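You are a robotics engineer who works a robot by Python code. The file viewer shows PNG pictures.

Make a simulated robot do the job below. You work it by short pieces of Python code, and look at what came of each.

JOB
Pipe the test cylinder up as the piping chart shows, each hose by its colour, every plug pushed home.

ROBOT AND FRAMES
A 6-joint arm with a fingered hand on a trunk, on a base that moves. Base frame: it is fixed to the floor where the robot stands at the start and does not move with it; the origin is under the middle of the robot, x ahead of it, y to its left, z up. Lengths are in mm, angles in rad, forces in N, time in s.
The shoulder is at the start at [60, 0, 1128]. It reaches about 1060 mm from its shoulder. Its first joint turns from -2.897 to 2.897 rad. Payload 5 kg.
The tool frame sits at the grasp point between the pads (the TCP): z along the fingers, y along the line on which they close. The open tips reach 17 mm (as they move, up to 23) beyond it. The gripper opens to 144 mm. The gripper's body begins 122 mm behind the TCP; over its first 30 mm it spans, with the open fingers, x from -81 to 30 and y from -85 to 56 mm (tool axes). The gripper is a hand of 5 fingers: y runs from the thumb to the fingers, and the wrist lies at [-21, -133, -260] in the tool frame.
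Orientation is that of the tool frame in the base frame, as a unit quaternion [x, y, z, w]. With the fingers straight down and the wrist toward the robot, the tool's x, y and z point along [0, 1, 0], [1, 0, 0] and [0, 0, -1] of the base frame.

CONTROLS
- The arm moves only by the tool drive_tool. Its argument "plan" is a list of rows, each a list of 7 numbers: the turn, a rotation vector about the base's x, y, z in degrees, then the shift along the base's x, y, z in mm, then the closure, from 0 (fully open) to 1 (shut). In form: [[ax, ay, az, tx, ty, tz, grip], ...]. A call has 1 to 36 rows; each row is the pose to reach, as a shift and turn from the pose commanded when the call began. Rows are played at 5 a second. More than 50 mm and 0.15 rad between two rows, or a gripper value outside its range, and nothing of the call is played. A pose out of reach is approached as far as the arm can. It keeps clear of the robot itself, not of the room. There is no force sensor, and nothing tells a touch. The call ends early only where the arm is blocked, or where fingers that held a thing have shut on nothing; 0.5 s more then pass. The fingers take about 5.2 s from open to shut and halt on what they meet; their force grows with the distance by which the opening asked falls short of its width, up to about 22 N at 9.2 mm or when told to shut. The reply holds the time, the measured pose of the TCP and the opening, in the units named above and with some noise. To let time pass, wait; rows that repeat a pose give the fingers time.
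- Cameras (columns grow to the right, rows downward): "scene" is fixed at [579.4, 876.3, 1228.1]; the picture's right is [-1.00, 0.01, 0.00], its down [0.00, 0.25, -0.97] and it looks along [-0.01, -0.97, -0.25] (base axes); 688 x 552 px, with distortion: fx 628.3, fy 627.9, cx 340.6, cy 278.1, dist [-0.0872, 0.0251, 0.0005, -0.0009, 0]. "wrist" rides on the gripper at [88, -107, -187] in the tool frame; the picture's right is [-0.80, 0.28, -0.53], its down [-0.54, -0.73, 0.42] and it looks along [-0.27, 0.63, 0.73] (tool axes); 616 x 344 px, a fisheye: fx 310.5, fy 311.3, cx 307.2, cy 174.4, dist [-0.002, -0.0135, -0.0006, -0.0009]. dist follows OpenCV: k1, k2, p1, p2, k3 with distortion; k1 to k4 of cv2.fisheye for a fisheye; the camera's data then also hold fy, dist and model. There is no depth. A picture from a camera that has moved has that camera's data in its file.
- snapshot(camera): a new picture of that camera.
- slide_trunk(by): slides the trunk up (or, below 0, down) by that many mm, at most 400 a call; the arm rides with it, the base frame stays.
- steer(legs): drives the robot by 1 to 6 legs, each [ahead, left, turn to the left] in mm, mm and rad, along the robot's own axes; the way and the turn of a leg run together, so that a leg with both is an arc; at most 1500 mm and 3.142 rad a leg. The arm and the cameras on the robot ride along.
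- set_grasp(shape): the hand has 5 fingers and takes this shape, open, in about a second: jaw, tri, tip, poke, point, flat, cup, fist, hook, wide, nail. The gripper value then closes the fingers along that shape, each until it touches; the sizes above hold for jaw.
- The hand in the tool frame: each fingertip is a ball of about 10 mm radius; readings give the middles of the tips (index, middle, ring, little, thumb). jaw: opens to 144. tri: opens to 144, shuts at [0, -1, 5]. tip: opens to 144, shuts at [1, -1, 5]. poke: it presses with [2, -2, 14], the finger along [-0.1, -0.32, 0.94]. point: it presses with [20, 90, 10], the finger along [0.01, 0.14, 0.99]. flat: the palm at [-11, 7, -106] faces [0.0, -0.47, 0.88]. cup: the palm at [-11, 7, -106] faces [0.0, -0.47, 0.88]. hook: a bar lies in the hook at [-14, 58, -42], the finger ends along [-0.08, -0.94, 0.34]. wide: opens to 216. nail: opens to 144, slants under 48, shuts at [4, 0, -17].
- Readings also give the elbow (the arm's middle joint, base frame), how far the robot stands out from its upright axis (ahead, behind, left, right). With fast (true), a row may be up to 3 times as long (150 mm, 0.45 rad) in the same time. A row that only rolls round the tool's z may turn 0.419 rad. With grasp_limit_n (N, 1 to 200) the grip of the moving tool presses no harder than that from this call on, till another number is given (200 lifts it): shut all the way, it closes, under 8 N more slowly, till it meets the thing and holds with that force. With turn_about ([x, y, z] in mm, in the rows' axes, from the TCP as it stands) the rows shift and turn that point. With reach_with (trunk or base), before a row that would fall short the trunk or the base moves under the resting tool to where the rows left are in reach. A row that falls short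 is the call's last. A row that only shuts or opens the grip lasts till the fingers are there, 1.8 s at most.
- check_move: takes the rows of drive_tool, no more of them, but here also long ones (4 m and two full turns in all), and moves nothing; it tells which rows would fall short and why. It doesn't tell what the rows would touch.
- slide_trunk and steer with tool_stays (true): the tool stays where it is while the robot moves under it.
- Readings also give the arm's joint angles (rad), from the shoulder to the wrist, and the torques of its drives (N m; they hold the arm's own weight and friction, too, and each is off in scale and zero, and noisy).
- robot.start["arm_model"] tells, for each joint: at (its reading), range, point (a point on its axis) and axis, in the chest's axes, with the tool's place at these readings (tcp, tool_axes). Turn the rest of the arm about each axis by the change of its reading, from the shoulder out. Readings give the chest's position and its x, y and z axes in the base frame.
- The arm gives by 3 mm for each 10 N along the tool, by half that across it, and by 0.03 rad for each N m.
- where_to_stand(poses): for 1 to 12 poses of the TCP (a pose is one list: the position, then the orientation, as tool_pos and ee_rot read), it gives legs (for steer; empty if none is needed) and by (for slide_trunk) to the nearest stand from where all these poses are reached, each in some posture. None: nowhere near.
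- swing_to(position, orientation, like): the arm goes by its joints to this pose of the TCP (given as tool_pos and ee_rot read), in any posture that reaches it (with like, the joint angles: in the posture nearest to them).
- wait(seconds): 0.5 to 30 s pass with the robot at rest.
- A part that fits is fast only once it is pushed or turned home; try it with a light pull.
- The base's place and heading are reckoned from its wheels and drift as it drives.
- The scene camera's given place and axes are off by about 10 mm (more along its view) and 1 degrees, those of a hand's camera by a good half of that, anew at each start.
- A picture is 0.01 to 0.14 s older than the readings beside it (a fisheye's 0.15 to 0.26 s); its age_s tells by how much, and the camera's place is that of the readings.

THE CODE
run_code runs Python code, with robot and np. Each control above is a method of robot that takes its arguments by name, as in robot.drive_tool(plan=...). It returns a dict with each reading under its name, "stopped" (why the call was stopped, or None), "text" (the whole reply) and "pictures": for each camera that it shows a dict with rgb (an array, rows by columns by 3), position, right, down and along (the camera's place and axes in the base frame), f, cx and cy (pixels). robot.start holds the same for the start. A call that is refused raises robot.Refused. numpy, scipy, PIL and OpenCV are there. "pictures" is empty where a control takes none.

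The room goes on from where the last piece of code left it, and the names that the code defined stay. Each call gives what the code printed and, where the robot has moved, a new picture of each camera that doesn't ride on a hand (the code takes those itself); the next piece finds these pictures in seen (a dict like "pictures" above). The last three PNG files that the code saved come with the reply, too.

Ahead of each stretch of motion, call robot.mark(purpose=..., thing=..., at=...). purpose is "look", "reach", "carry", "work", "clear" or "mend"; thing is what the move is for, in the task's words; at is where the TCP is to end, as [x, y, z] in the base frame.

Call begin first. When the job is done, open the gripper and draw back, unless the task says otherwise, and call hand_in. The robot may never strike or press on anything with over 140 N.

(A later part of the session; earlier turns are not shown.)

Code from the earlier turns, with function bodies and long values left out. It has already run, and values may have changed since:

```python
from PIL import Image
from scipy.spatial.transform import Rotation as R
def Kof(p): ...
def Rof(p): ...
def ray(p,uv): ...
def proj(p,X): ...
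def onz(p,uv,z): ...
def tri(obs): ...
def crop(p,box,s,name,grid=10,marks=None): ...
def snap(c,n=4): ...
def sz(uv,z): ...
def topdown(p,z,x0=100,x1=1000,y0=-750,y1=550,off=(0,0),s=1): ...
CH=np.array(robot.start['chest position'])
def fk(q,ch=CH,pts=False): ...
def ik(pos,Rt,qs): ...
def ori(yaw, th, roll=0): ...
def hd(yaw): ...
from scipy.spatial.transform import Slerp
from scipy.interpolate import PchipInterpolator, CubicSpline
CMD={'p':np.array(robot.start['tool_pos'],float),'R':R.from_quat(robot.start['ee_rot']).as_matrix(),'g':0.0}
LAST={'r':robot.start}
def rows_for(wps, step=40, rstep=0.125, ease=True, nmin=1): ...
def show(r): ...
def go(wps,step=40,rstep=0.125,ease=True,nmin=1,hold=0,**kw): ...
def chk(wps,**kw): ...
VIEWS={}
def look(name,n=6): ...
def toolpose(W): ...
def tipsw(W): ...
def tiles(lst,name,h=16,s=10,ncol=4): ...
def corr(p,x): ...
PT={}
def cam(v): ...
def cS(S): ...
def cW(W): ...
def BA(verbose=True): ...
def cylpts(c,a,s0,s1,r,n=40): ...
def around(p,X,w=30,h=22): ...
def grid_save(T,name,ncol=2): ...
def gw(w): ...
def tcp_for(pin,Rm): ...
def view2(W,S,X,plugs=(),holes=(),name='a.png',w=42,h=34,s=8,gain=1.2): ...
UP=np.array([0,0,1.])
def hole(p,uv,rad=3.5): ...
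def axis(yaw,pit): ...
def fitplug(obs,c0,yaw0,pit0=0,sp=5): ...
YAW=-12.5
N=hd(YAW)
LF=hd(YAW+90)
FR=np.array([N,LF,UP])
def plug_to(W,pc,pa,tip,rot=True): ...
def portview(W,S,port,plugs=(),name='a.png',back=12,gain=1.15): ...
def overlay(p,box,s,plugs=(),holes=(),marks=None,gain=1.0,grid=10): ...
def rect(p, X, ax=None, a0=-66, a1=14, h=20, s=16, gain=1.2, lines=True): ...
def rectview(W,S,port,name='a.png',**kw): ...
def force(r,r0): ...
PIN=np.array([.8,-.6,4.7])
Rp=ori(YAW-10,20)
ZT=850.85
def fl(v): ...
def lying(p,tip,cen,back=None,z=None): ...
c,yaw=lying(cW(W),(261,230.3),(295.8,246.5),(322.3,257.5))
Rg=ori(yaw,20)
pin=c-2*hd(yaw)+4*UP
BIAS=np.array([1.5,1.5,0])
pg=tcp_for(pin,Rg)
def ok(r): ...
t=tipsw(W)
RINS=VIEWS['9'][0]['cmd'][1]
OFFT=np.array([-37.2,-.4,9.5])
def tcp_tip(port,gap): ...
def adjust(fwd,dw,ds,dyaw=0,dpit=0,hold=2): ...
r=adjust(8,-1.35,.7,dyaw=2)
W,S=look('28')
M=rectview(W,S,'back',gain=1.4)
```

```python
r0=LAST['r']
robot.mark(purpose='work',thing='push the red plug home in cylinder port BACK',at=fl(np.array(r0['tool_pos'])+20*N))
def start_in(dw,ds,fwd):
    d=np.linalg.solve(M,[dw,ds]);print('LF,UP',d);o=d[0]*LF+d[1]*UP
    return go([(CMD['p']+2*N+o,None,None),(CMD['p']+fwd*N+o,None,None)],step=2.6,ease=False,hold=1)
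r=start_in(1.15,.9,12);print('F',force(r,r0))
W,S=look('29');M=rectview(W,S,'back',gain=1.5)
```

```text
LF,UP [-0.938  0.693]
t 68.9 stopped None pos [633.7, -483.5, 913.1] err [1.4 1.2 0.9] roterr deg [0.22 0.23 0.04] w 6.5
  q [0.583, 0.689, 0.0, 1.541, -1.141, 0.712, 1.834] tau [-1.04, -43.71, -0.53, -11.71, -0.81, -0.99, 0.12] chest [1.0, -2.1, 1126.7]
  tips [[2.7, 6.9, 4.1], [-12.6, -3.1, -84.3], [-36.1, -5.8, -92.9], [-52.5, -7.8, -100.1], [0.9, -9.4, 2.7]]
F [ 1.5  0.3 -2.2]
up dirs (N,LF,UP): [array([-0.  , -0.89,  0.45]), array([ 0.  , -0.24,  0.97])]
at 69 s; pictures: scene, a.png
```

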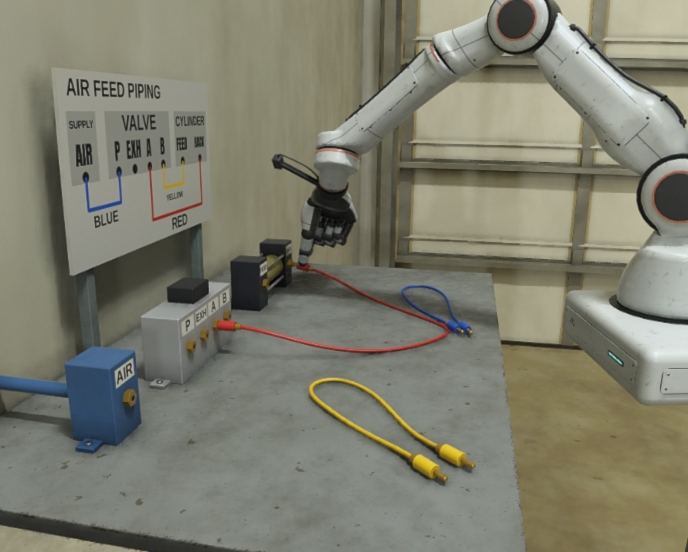

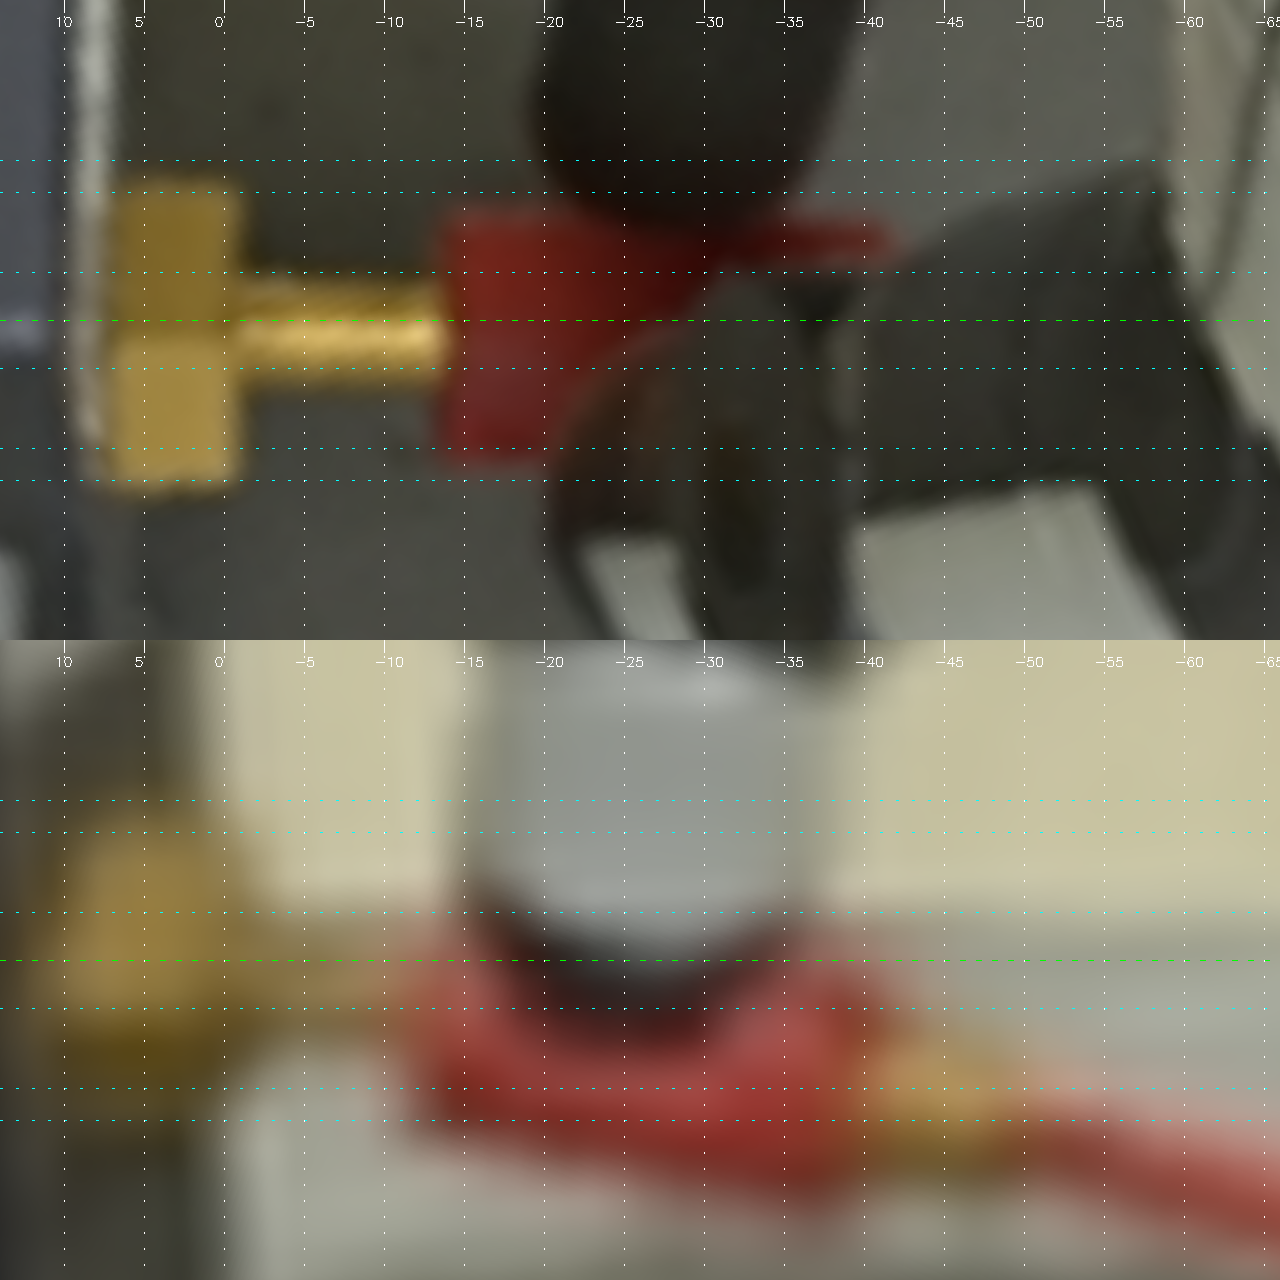

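```python
robot.mark(purpose='mend',thing='red plug hanging in cylinder port BACK',at=fl(np.array(LAST['r']['tool_pos'])-12*UP))
r=go([(CMD['p'],None,gw(23))],hold=1)
W,S=look('30',3);M=rectview(W,S,'back',gain=1.5);print((tipsw(W)-PT['back'])@FR.T)
```

```text
t 70.0 stopped None pos [633.3, -482.3, 910.8] err [ 1.   2.4 -1.4] roterr deg [0.2  0.23 0.15] w 23.1
  q [0.583, 0.691, 0.0, 1.541, -1.141, 0.71, 1.836] tau [-0.62, -46.83, -0.91, -12.54, -0.95, -0.73, 0.12] chest [1.3, -2.2, 1126.6]
  tips [[0.9, 22.1, 5.4], [-11.6, -5.4, -67.8], [-35.0, -10.6, -77.9], [-51.2, -12.4, -87.7], [0.5, -23.3, 4.2]]
up dirs (N,LF,UP): [array([ 0.  , -0.89,  0.45]), array([ 0.  , -0.24,  0.97])]
[[-28.058 -21.799   5.124]
 [-29.519  23.581   6.254]]
at 70 s; pictures: scene, a.png
```

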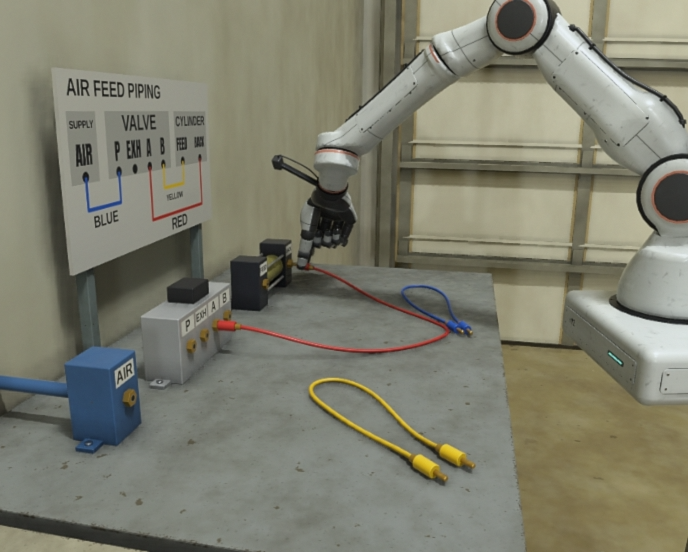

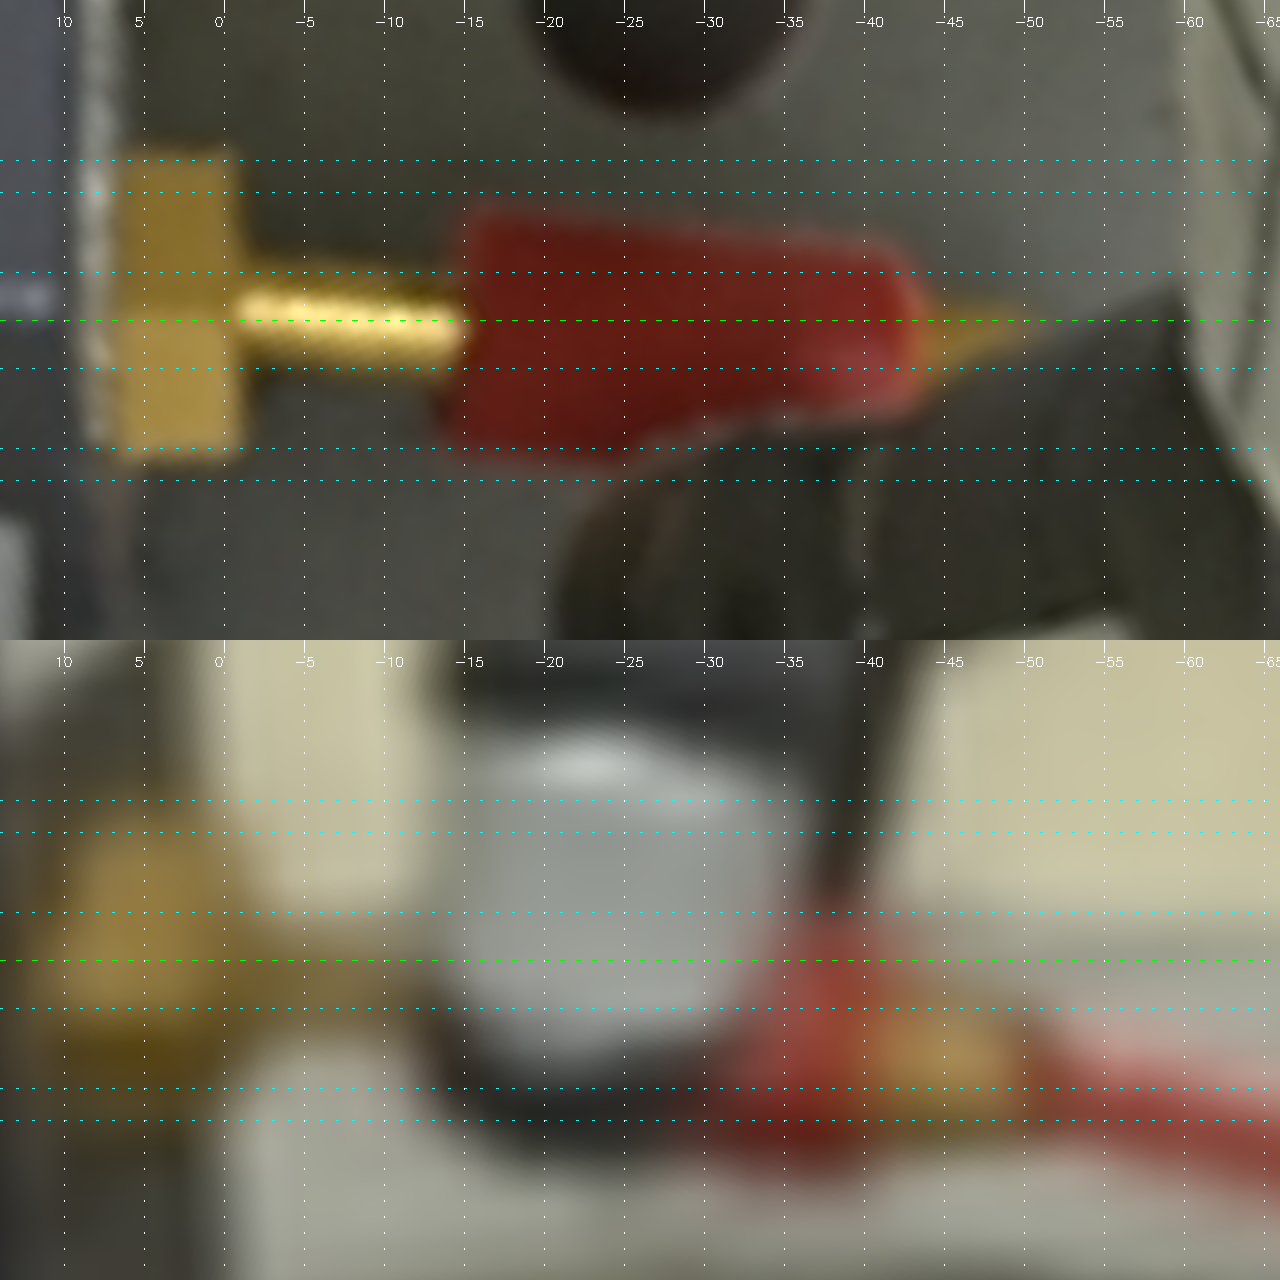

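```python
def pinch_now(W):
    p,Rm=toolpose(W);return p+Rm@PIN
def to_pinch(W,X,Rn):
    p,Rm=toolpose(W);return CMD['p']+(X-Rn@PIN)-p
X=PT['back']+np.array([-50.5,1.6,-9.0])@FR
pg=to_pinch(W,X,Rp)
r=go([(CMD['p']+(pg-CMD['p'])*[.75,.75,.3],None,None),(pg,Rp,None)],step=8,rstep=.1,ease=False)
print((tipsw({'r':r})-PT['back'])@FR.T)
r1=r
r=go([(CMD['p'],None,1.0)],hold=4);print('F',force(r,r1))
W,S=look('31',3);M=rectview(W,S,'back',gain=1.5);print((tipsw(W)-PT['back'])@FR.T)
```

```text
t 71.5 stopped None pos [613.2, -476.0, 896.5] err [ 2.2  2.8 -0.8] roterr deg [ 0.09  0.25 -0.33] w 23.1
  q [0.553, 0.693, 0.0, 1.595, -1.246, 0.81, 2.093] tau [-0.62, -45.14, -0.72, -12.12, -1.05, -0.3, 0.04] chest [1.2, -2.1, 1126.6]
  tips [[0.9, 22.1, 5.4], [-12.6, -4.1, -66.9], [-35.0, -10.6, -77.9], [-51.1, -11.8, -88.0], [0.5, -23.3, 4.2]]
[[-53.189 -20.173  -9.01 ]
 [-45.819  24.632  -8.023]]
t 73.8 stopped None pos [613.2, -476.5, 896.1] err [ 2.2  2.3 -1.2] roterr deg [ 0.19  0.35 -0.09] w 4.6
  q [0.555, 0.695, 0.0, 1.592, -1.244, 0.81, 2.087] tau [-0.3, -45.59, -0.74, -11.85, -1.15, -0.41, 0.19] chest [1.2, -2.1, 1126.6]
  tips [[1.4, 10.3, 6.7], [-12.2, -2.9, -81.9], [-35.6, -8.2, -91.5], [-51.2, -7.7, -99.7], [0.2, -12.9, 3.5]]
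F [ 1.1 -1.2 -1.6]
up dirs (N,LF,UP): [array([ 0.  , -0.89,  0.46]), array([ 0.  , -0.24,  0.97])]
[[-50.037  -9.201 -10.484]
 [-48.143  14.024  -7.855]]
at 74 s; pictures: scene, a.png
```

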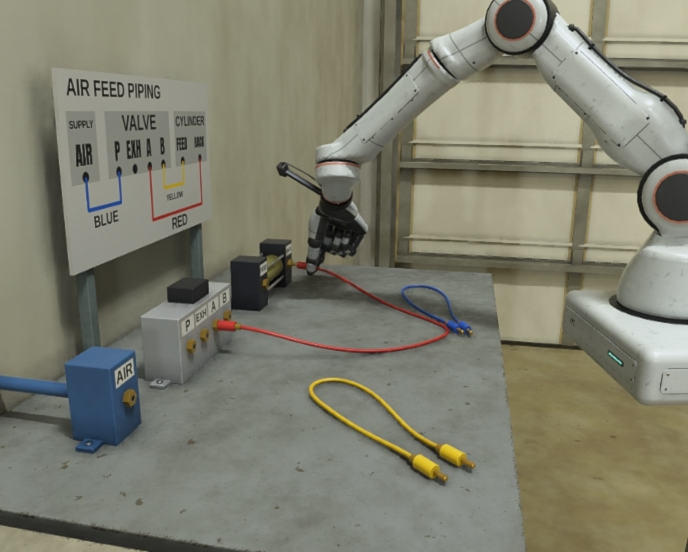

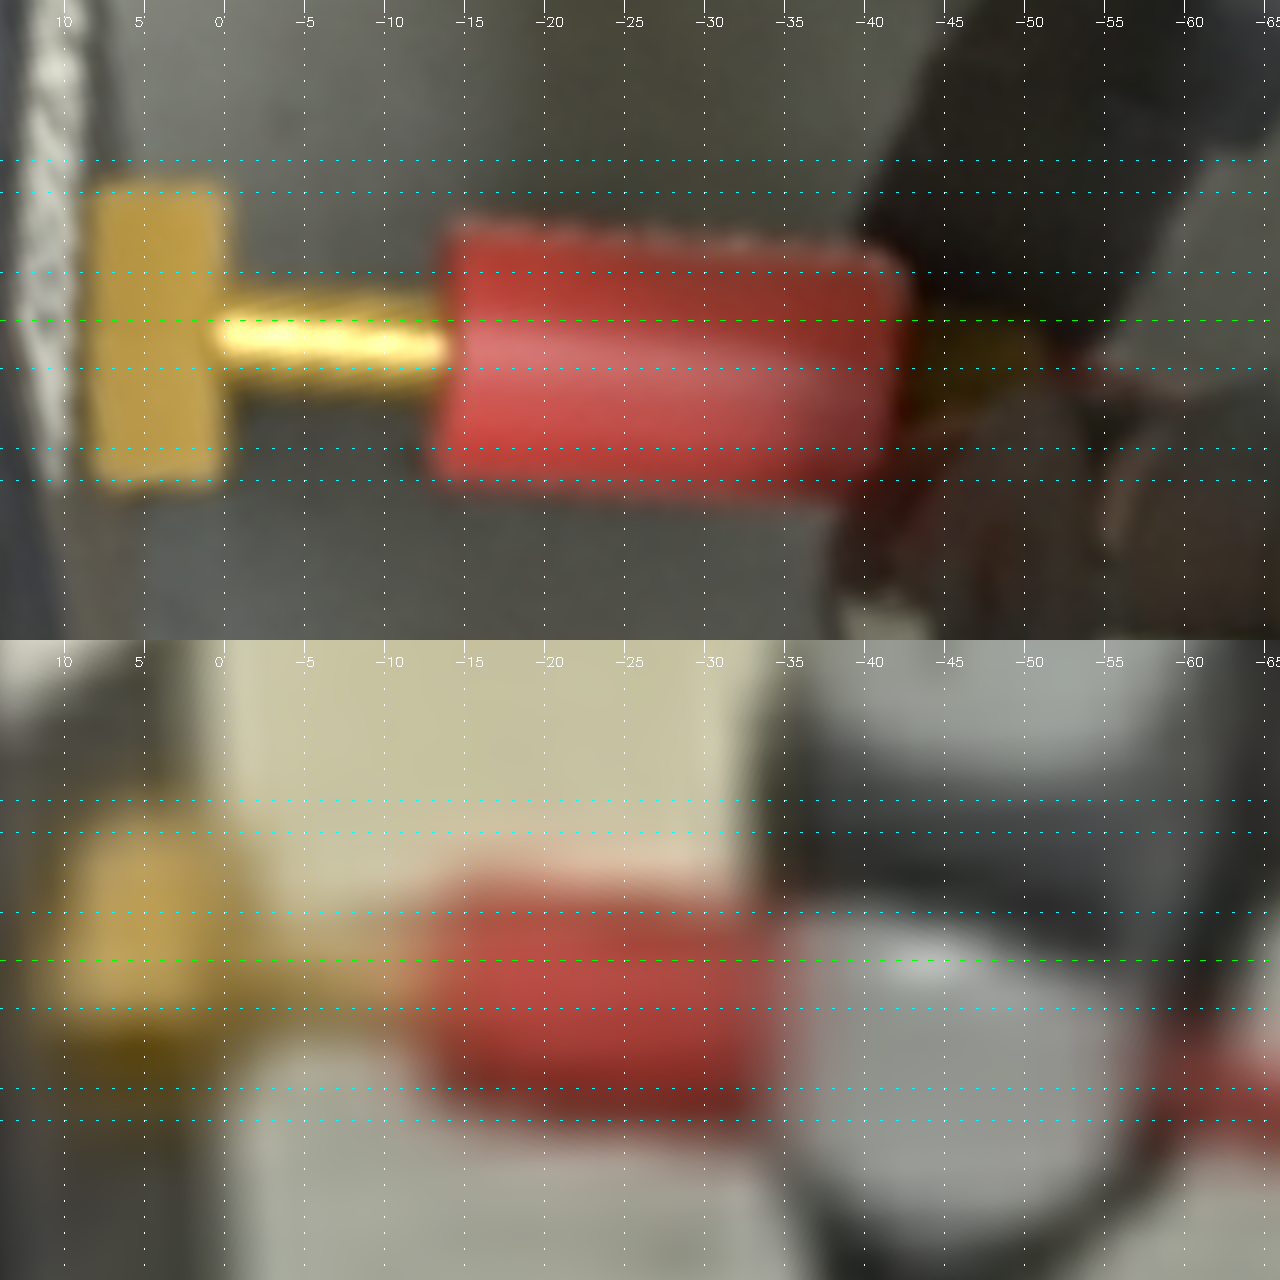

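```python
Rn=ori(YAW-10,17)
p1=CMD['p']+CMD['R']@PIN-Rn@PIN+4.3*UP-.8*LF
r=go([(p1+1*N,Rn,None),(p1+12*N,None,None)],step=2.8,rstep=.03,ease=False,hold=1);print('F',force(r,r1))
W,S=look('32',3);M=rectview(W,S,'back',gain=1.5);print((tipsw(W)-PT['back'])@FR.T)
```

```text
t 75.5 stopped None pos [620.5, -480.2, 900.3] err [-2.3  2.  -1.4] roterr deg [-0.06  0.12 -0.36] w 4.6
  q [0.548, 0.731, 0.0, 1.501, -1.18, 0.892, 1.948] tau [-1.8, -48.6, -0.79, -15.55, -1.31, -1.89, 0.44] chest [1.4, -1.5, 1128.6]
  tips [[2.5, 11.0, 6.4], [-12.4, -3.3, -83.0], [-35.6, -8.0, -91.8], [-51.2, -7.7, -99.7], [-2.1, -12.9, 3.1]]
F [ 7.6 -1.8 -0.6]
up dirs (N,LF,UP): [array([ 0.  , -0.9 ,  0.44]), array([ 0.  , -0.24,  0.97])]
[[-41.614 -12.067  -5.812]
 [-42.588  12.411  -4.034]]
at 76 s; pictures: scene, a.png
```

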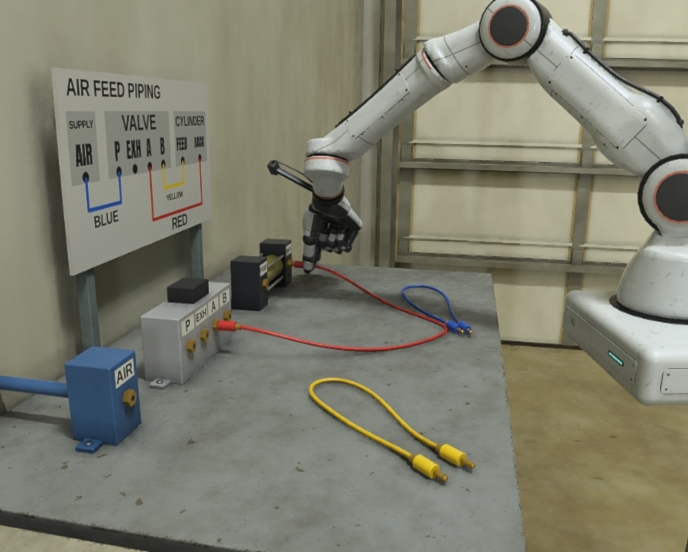

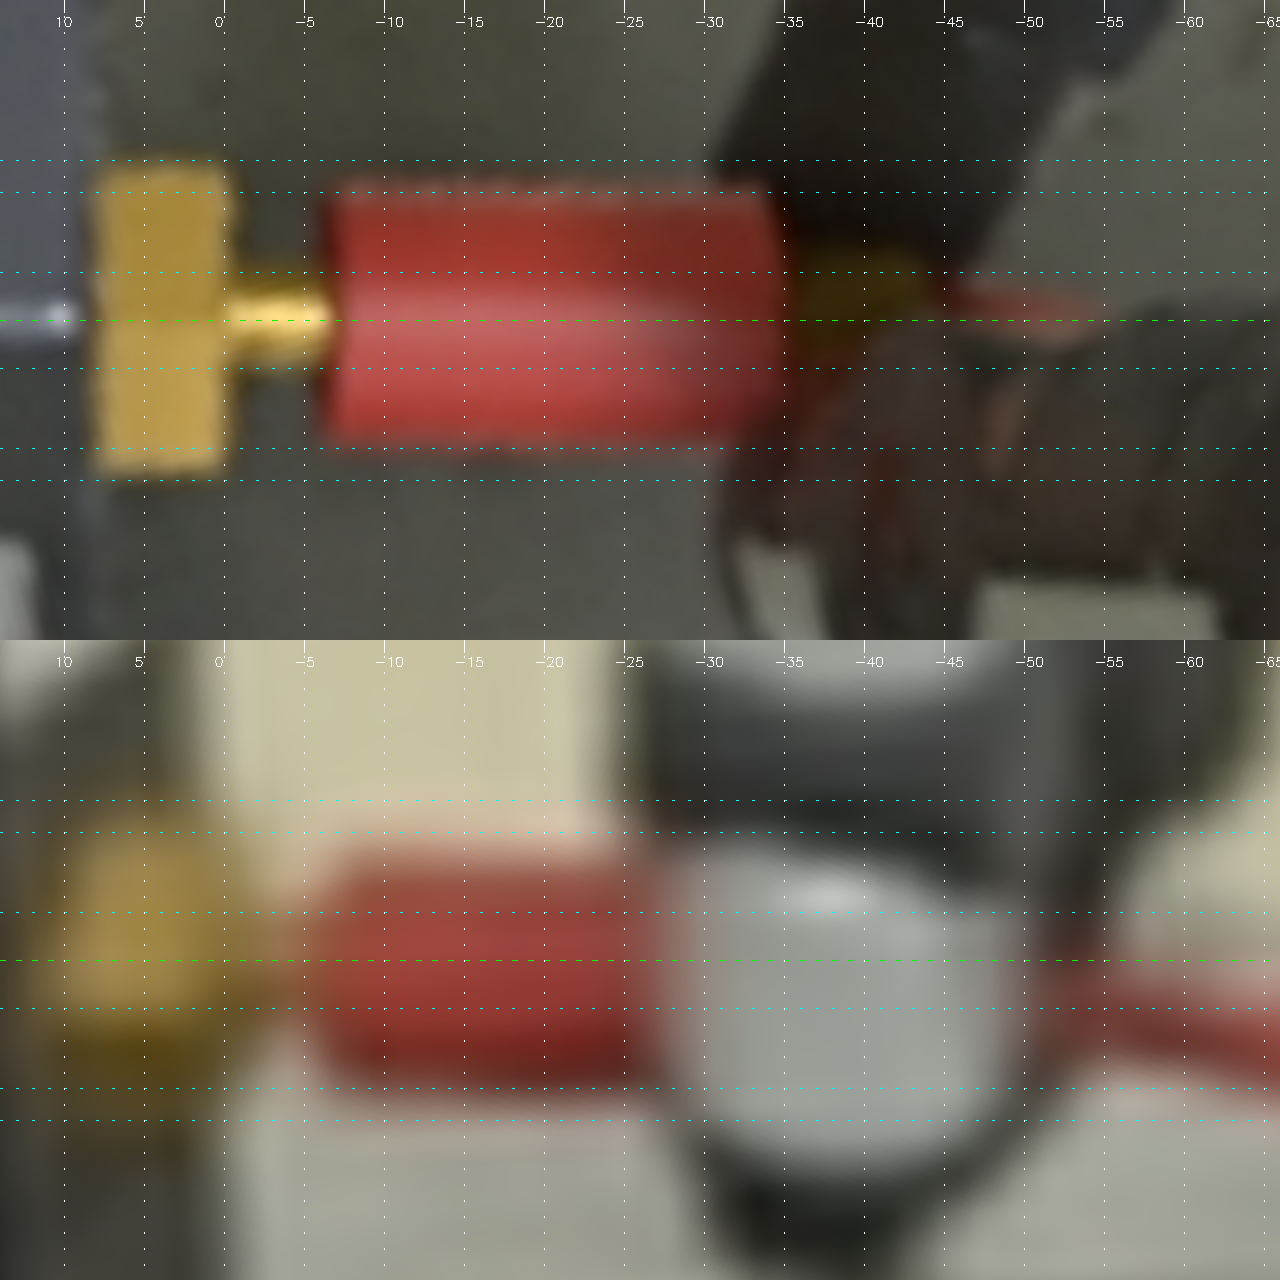

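```python
robot.mark(purpose='work',thing='push the red plug home in cylinder port BACK',at=fl(np.array(LAST['r']['tool_pos'])+9*N))
r=go([(CMD['p']+22*N+1.2*LF+.8*UP,None,None)],step=3.2,ease=False,hold=3);print('F',force(r,r1))
W,S=look('33',3);M=rectview(W,S,'back',gain=1.5);print((tipsw(W)-PT['back'])@FR.T)
```

```text
t 77.6 stopped None pos [629.8, -483.1, 901.4] err [-14.7   2.7  -1.1] roterr deg [ 0.23  0.86 -1.3 ] w 4.6
  q [0.539, 0.773, 0.0, 1.429, -1.159, 0.942, 1.901] tau [-7.69, -56.27, -0.73, -23.87, -2.04, -7.23, 1.61] chest [-0.7, 0.5, 1128.5]
  tips [[1.8, 11.9, 6.6], [-12.4, -3.3, -83.0], [-35.6, -8.0, -91.8], [-51.2, -7.7, -99.7], [-5.4, -11.5, 2.6]]
F [32.6 -6.  -6. ]
up dirs (N,LF,UP): [array([-0.  , -0.9 ,  0.44]), array([ 0.  , -0.24,  0.97])]
[[-32.951 -13.67   -5.149]
 [-36.239  10.853  -3.358]]
at 78 s; pictures: scene, a.png
```

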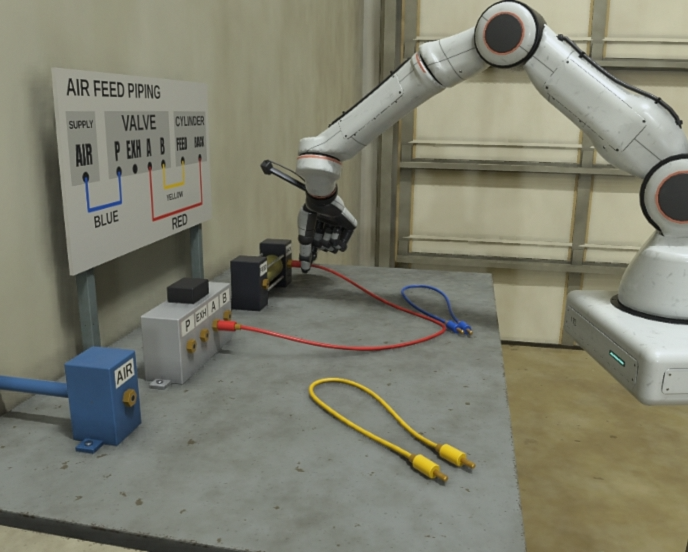

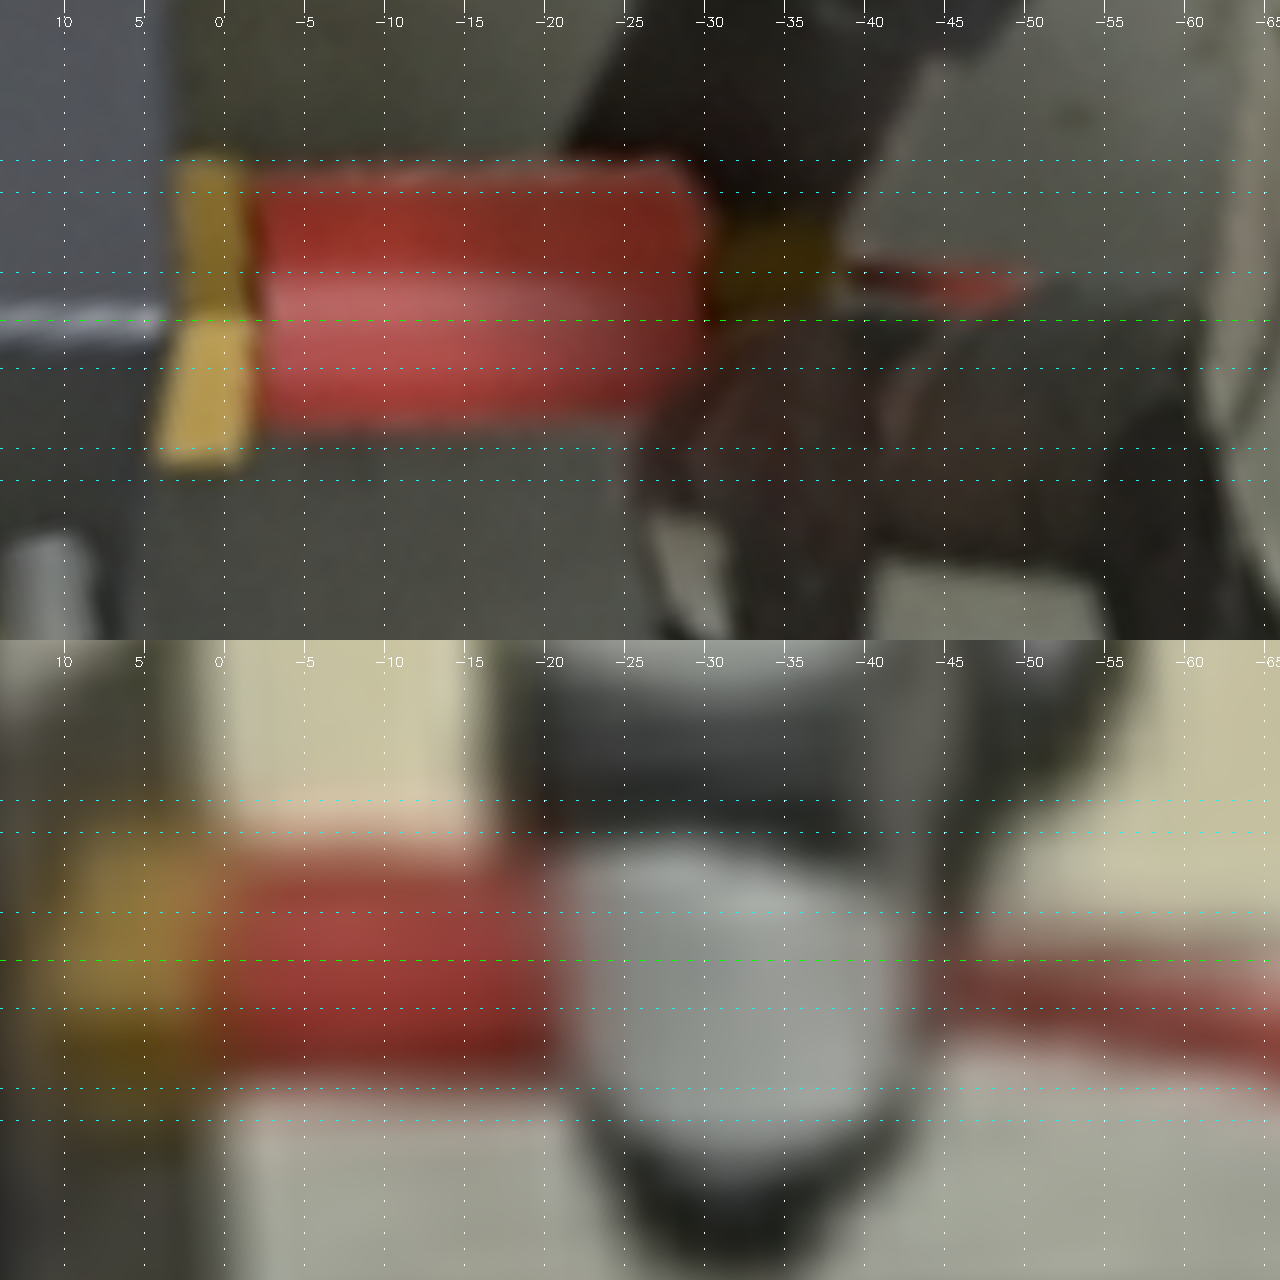

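```python
robot.mark(purpose='work',thing='light pull on the red plug in cylinder port BACK',at=fl(np.array(LAST['r']['tool_pos'])-5*N))
r=go([(CMD['p']-23*N-.6*LF-.8*UP,None,None)],step=6,ease=False,hold=1);print('F',force(r,r1))
W,S=look('34',4);M=rectview(W,S,'back',gain=1.5)
Image.fromarray(topdown(cS(S),ZT+4)).save('b.png')
```

```text
t 78.8 stopped None pos [627.5, -480.6, 901.7] err [5.6 0.8 0. ] roterr deg [ 0.    0.11 -0.01] w 4.6
  q [0.546, 0.735, 0.0, 1.491, -1.175, 0.89, 1.939] tau [0.71, -45.76, -0.86, -9.27, -1.02, 0.85, -0.23] chest [2.8, -2.0, 1128.4]
  tips [[1.9, 12.1, 6.1], [-12.4, -3.3, -83.0], [-35.6, -8.0, -91.8], [-51.2, -7.7, -99.7], [-2.0, -12.1, 3.2]]
F [-5.5  0.5  0.1]
up dirs (N,LF,UP): [array([ 0.  , -0.89,  0.45]), array([ 0.  , -0.24,  0.97])]
at 79 s; pictures: scene, a.png, b.png
```

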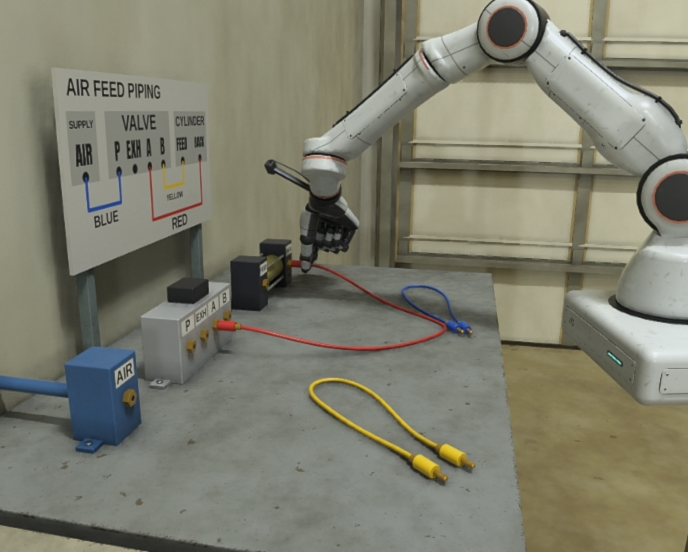

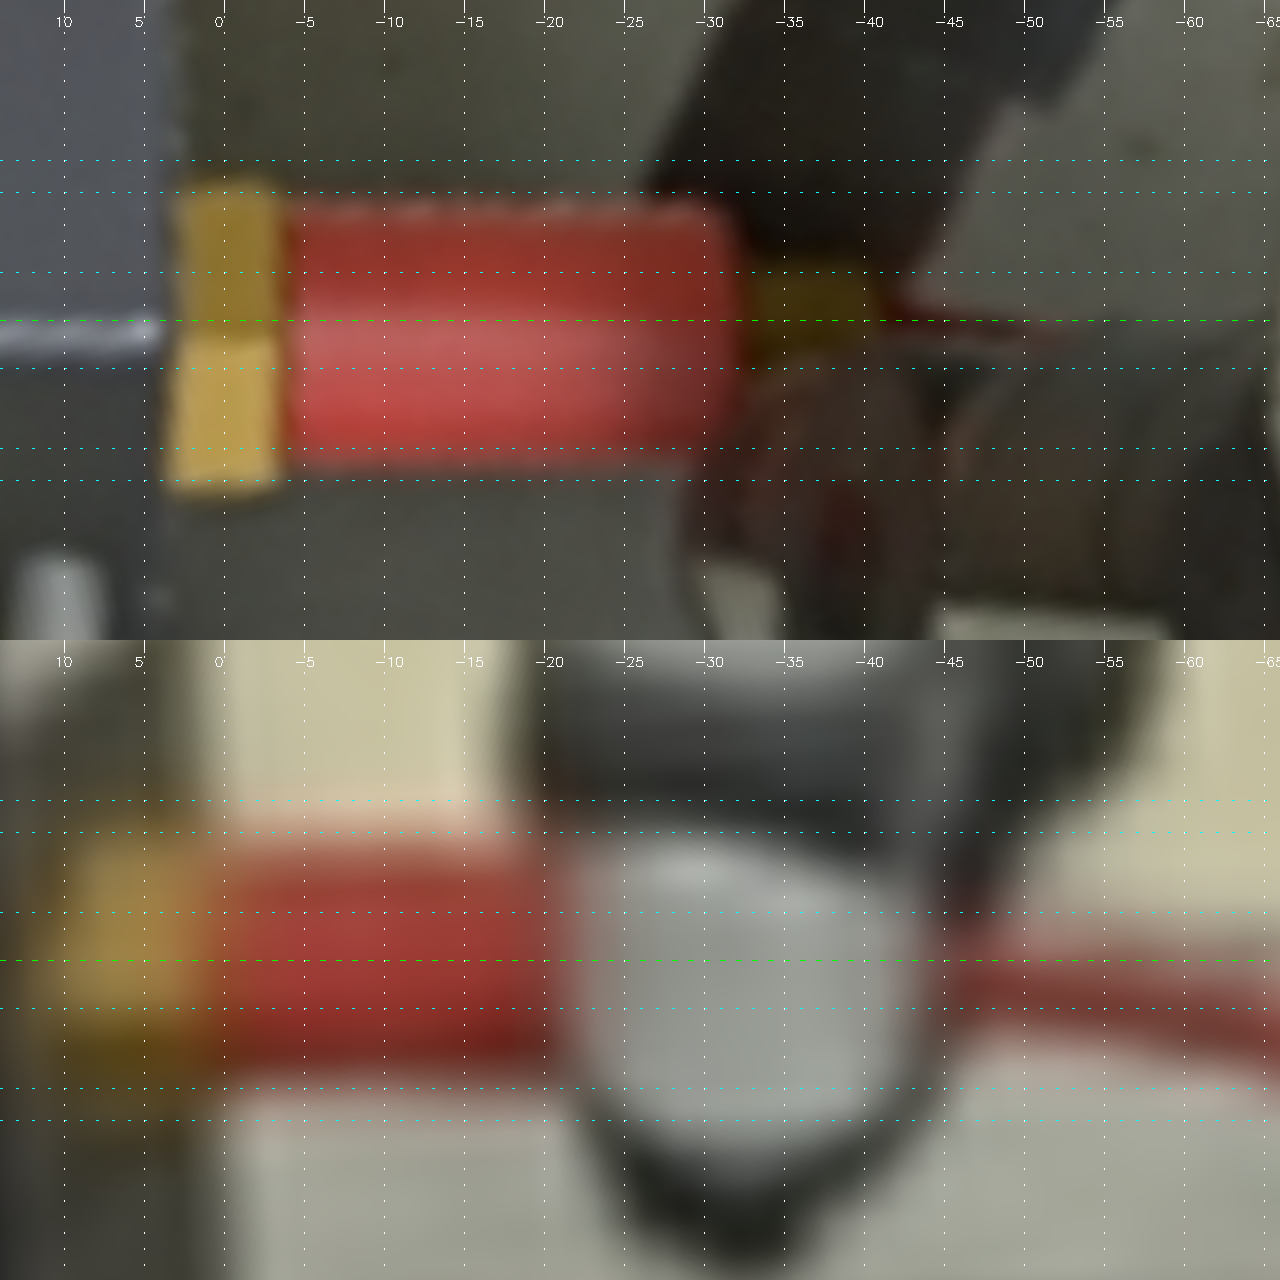

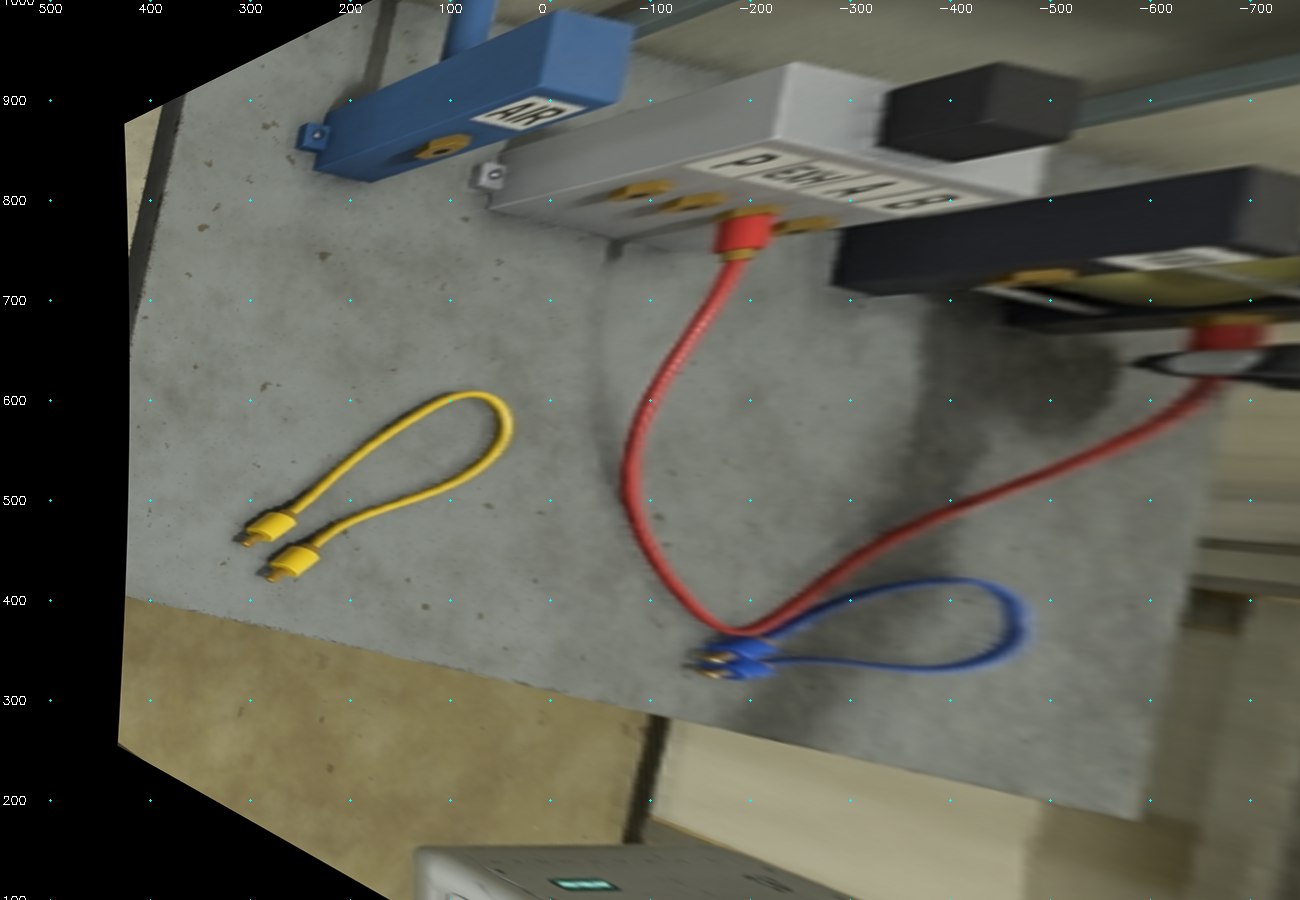

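```python
Sc=cS(S)
y1c,y1y=lying(Sc,(445.6,478.3),(425.5,465.6),(412.3,457.4));y2c,y2y=lying(Sc,(473.3,465.6),(452.5,454.6),(438.8,447.2))
def sim(wps,dz=0,q=None,every=2,**kw):
    rows,end=rows_for(wps,**kw);q=np.array(LAST['r']['joint angles']) if q is None else q;out=[]
    for i,w in enumerate(rows):
        p=CMD['p']+w[3:6];Rt=R.from_rotvec(np.radians(w[:3])).as_matrix()@CMD['R']
        qn,e=ik(p-[0,0,dz],Rt,q);out.append((np.abs(qn-q).max(),e));q=qn
        if every and (i%every==0 or i==len(rows)-1): print(i,np.round(p),np.round(q,2),round(out[-1][0],2),round(e,1))
    print('rows',len(rows),'max dq, err',np.max(out,0));return q
Rg=ori(y1y,20);pin=y1c-2*hd(y1y)+4*UP;pg=tcp_for(pin,Rg)
p0=CMD['p']
wpY=[(p0+50*UP-8*N,None,None),((610,-250,985),ori(20,10,-20),None),((590,30,985),ori(70,5,-30),None),(pg+70*UP+[15,-15,0],ori(y1y-8,17,-6),None),(pg+22*UP,Rg,None)]
print(ori(70,5,-30)@[0,.6,.8],ori(70,5,30)@[0,.6,.8])
qy=sim(wpY,rstep=.13)
```

```text
centre [474.79  285.871 858.85 ] yaw 125.14270318652602 tip dist 31.024795521565274 len 52.32735923085714
centre [440.434 263.345 858.85 ] yaw 128.02878109311277 tip dist 30.16483746714805 len 51.26059771567365
[ 0.887 -0.248 -0.39 ] [ 0.138  0.024 -0.99 ]
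0 [ 619. -481.  918.] [ 0.55  0.71  0.    1.5  -1.16  0.9   1.91] 0.03 0.0
2 [ 613. -472.  959.] [ 0.55  0.6   0.    1.58 -1.2   0.88  1.86] 0.07 0.0
4 [ 612. -411.  975.] [ 0.46  0.45  0.    1.82 -1.44  0.78  2.01] 0.13 0.0
6 [ 611. -319.  983.] [ 0.3   0.32  0.    2.05 -1.7   0.79  2.17] 0.13 0.0
8 [ 610. -234.  985.] [ 0.15  0.23  0.    2.22 -1.93  0.82  2.28] 0.11 0.0
10 [ 606. -155.  985.] [ 0.03  0.15  0.    2.37 -2.16  0.82  2.43] 0.11 0.0
12 [601. -74. 985.] [-0.1   0.09  0.    2.48 -2.37  0.84  2.54] 0.1 0.0
14 [593.   3. 985.] [-0.21  0.06  0.    2.55 -2.56  0.87  2.61] 0.1 0.0
16 [581.  73. 984.] [-0.26  0.01  0.    2.57 -2.67  0.69  2.68] 0.14 0.0
18 [557. 145. 977.] [-0.3  -0.03  0.    2.54 -2.83  0.44  2.89] 0.13 0.0
20 [527. 209. 964.] [-0.41 -0.02  0.    2.48 -2.86  0.23  3.  ] 0.1 20.3
22 [498. 257. 944.] [-0.51  0.03  0.    2.41 -2.81  0.05  3.  ] 0.1 54.3
24 [480. 278. 903.] [-0.3   0.25  0.    2.32 -1.34 -0.51  1.56] 0.09 0.0
25 [476. 281. 889.] [-0.3   0.29  0.    2.3  -1.38 -0.54  1.59] 0.05 0.0
rows 26 max dq, err [ 1.555 54.288]
at 79 s; pictures: none, as the robot has not moved
```

```python
wpY=[(p0+50*UP-8*N,None,None),((590,-260,975),ori(15,8,25),None),((550,20,975),ori(65,3,38),None),(pg+70*UP+[12,-35,0],ori(y1y-12,12,14),None),(pg+22*UP,Rg,None)]
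qy=sim(wpY,rstep=.13)
chk(wpY,rstep=.13)
```

```text
0 [ 620. -481.  918.] [ 0.55  0.71  0.    1.5  -1.16  0.9   1.91] 0.03 0.0
2 [ 611. -473.  957.] [ 0.58  0.61  0.    1.52 -1.03  0.89  1.69] 0.15 0.0
4 [ 603. -418.  968.] [ 0.59  0.52  0.    1.6  -0.76  0.84  1.32] 0.18 0.0
6 [ 597. -334.  974.] [ 0.55  0.43  0.    1.69 -0.52  0.86  0.98] 0.16 0.0
8 [ 589. -253.  975.] [ 0.5   0.38  0.    1.74 -0.34  0.93  0.67] 0.15 0.0
10 [ 580. -180.  975.] [ 0.4   0.34  0.    1.78 -0.31  0.99  0.48] 0.09 0.0
12 [ 570. -103.  975.] [ 0.29  0.33  0.    1.81 -0.29  1.06  0.31] 0.08 0.0
14 [559. -28. 975.] [ 0.15  0.33  0.    1.8  -0.28  1.13  0.15] 0.08 0.0
16 [545.  43. 975.] [ 0.03  0.32  0.    1.83 -0.23  1.12  0.02] 0.06 0.0
18 [527. 117. 968.] [-0.11  0.23  0.    1.97 -0.1   0.92 -0.05] 0.1 0.0
20 [507. 187. 956.] [-0.25  0.18  0.    2.07  0.05  0.72 -0.16] 0.1 0.0
22 [490. 240. 940.] [-0.35  0.17  0.    2.15  0.27  0.53 -0.39] 0.14 0.0
24 [480. 271. 911.] [-0.33  0.22  0.    2.26  1.08  0.43 -1.27] 0.55 0.0
26 [476. 281. 889.] [-0.3   0.29  0.    2.3   1.49  0.54 -1.83] 0.17 0.0
rows 27 max dq, err [0.553 0.   ]
27 every row is in reach
fingertips at the last pose, as now bent (base frame): [[484.0, 292.0, 884.0], [498.0, 248.0, 963.0], [509.0, 226.0, 963.0], [519.0, 210.0, 965.0], [468.0, 275.0, 885.0]]
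at 79 s; pictures: scene
```

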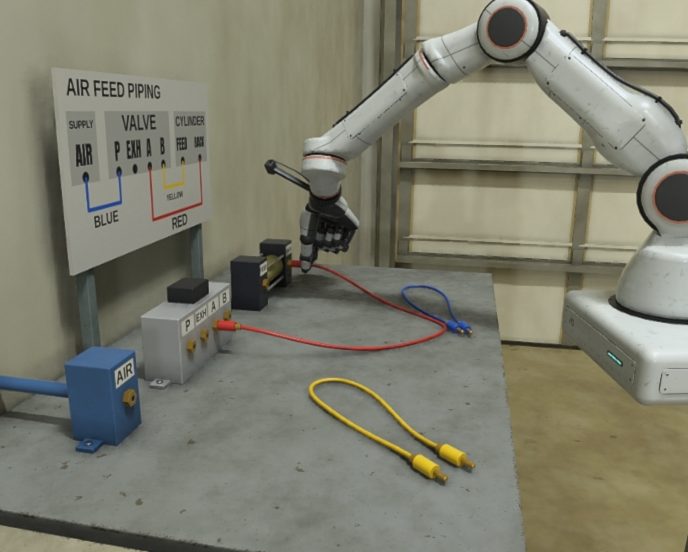

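```python
from scipy.spatial.transform import RotationSpline
def rows_s(wps,step=42,rstep=.135,qstep=.2,smooth=9):
    P=[CMD['p']]+[np.array(w[0],float) for w in wps];Rs=[CMD['R']];G=[CMD['g']]
    for w in wps:
        Rs.append(Rs[-1] if w[1] is None else w[1]);G.append(G[-1] if w[2] is None else w[2])
    d=[max(np.linalg.norm(P[i+1]-P[i])/step,R.from_matrix(Rs[i+1]@Rs[i].T).magnitude()/rstep,1e-3) for i in range(len(wps))]
    s=np.r_[0,np.cumsum(d)];fp=PchipInterpolator(s,np.array(P));sl=Slerp(s,R.from_matrix(Rs))
    u=np.linspace(0,s[-1],int(s[-1]*3)+4);q=np.array(LAST['r']['joint angles']);Q=[];E=[]
    sh=np.array(LAST['r']['chest position'])-CH;sh[np.abs(sh)<6]=0
    for x in u:
        q,e=ik(fp(x)-sh,sl(x).as_matrix(),q);Q.append(q);E.append(e)
    Q=np.array(Q);rr=sl(u)
    c=np.max([np.linalg.norm(np.diff(fp(u),axis=0),axis=1)/step,(rr[1:]*rr[:-1].inv()).magnitude()/rstep,np.abs(np.diff(Q,axis=0)).max(1)/qstep],0)
    C=np.r_[0,np.cumsum(c)];n=int(np.ceil(C[-1]))+2;w=np.ones(n)
    if n>=5: w[0]=w[-1]=.35;w[1]=w[-2]=.7
    uu=np.minimum(np.interp(np.cumsum(w)/w.sum()*C[-1],C,u),s[-1])
    print('rows',n,'ik err',round(max(E),1),'qmin',np.round(Q.min(0),2),'qmax',np.round(Q.max(0),2),'end',np.round(Q[-1],2))
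    return [fl(list(np.degrees((sl(x)*R.from_matrix(Rs[0]).inv()).as_rotvec()))+list(fp(x)-P[0])+[np.interp(x,s,G)]) for x in uu],(P[-1],Rs[-1],G[-1]),max(E)
def gos(wps,hold=2,**kw):
    rows,end,e=rows_s(wps,**kw);rows+=[rows[-1]]*hold
    assert e<1 and len(rows)<=36,(e,len(rows))
    r=robot.drive_tool(plan=rows);CMD['p'],CMD['R'],CMD['g']=end;show(r)
    if r['stopped']: print(r['text'])
    return r
robot.mark(purpose='clear',thing='red plug in cylinder port BACK',at=fl(CMD['p']+50*UP))
r=go([(CMD['p']+2.5*N,None,gw(22))],hold=2)
BIAS=np.array([1.5,.8,0]);side=hd(y1y-90)
pg=tcp_for(pin+1.5*side,Rg);pg[2]=866.3;p0=CMD['p']
robot.mark(purpose='reach',thing='first plug of the yellow hose',at=fl(pg+BIAS))
wpY=[(p0+50*UP-8*N,None,None),((590,-260,975),ori(15,8,25),None),((550,20,975),ori(65,3,38),None),(pg+70*UP+[12,-35,0],ori(y1y-12,12,14),None),(pg+24*UP,Rg,None)]
r=gos(wpY,step=46,qstep=.22)
W,S=look('35');t=tipsw(W);print(t.mean(0)-pin)
view2(W,S,y1c+[0,0,5]+4*hd(y1y),[(y1c,hd(y1y)),(y2c,hd(y2y))])
```

```text
t 79.8 stopped None pos [625.5, -480.7, 903.2] err [1.1 1.3 1.5] roterr deg [0.12 0.09 0.  ] w 22.0
  q [0.546, 0.738, 0.0, 1.485, -1.171, 0.894, 1.932] tau [-0.56, -46.38, -0.76, -12.21, -1.21, -0.56, 0.18] chest [1.2, -0.7, 1128.7]
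  tips [[0.9, 20.3, 6.3], [-11.7, -4.8, -67.8], [-34.8, -9.3, -80.6], [-52.2, -10.7, -88.6], [-0.6, -23.7, 5.4]]
rows 29 ik err 0.0 qmin [-0.36  0.18  0.    1.48 -1.17  0.42 -1.81] qmax [0.59 0.74 0.   2.29 1.48 1.18 1.93] end [-0.3   0.29  0.    2.29  1.48  0.53 -1.81]
t 86.7 stopped None pos [478.5, 284.6, 888.7] err [ 1.   1.9 -1.6] roterr deg [-0.09 -0.07 -0.3 ] w 23.1
  q [-0.309, 0.295, 0.0, 2.292, 1.496, 0.525, -1.815] tau [-0.4, -29.04, -0.68, -9.35, 0.9, 1.13, 0.09] chest [1.2, 1.3, 1128.8]
  tips [[8.7, 19.6, 5.5], [-19.7, -6.3, -67.2], [-36.0, -10.7, -77.7], [-51.8, -12.3, -86.8], [-0.3, -23.0, 4.4]]
[-2.055  4.017 22.623]
at 87 s; pictures: scene, a.png
```

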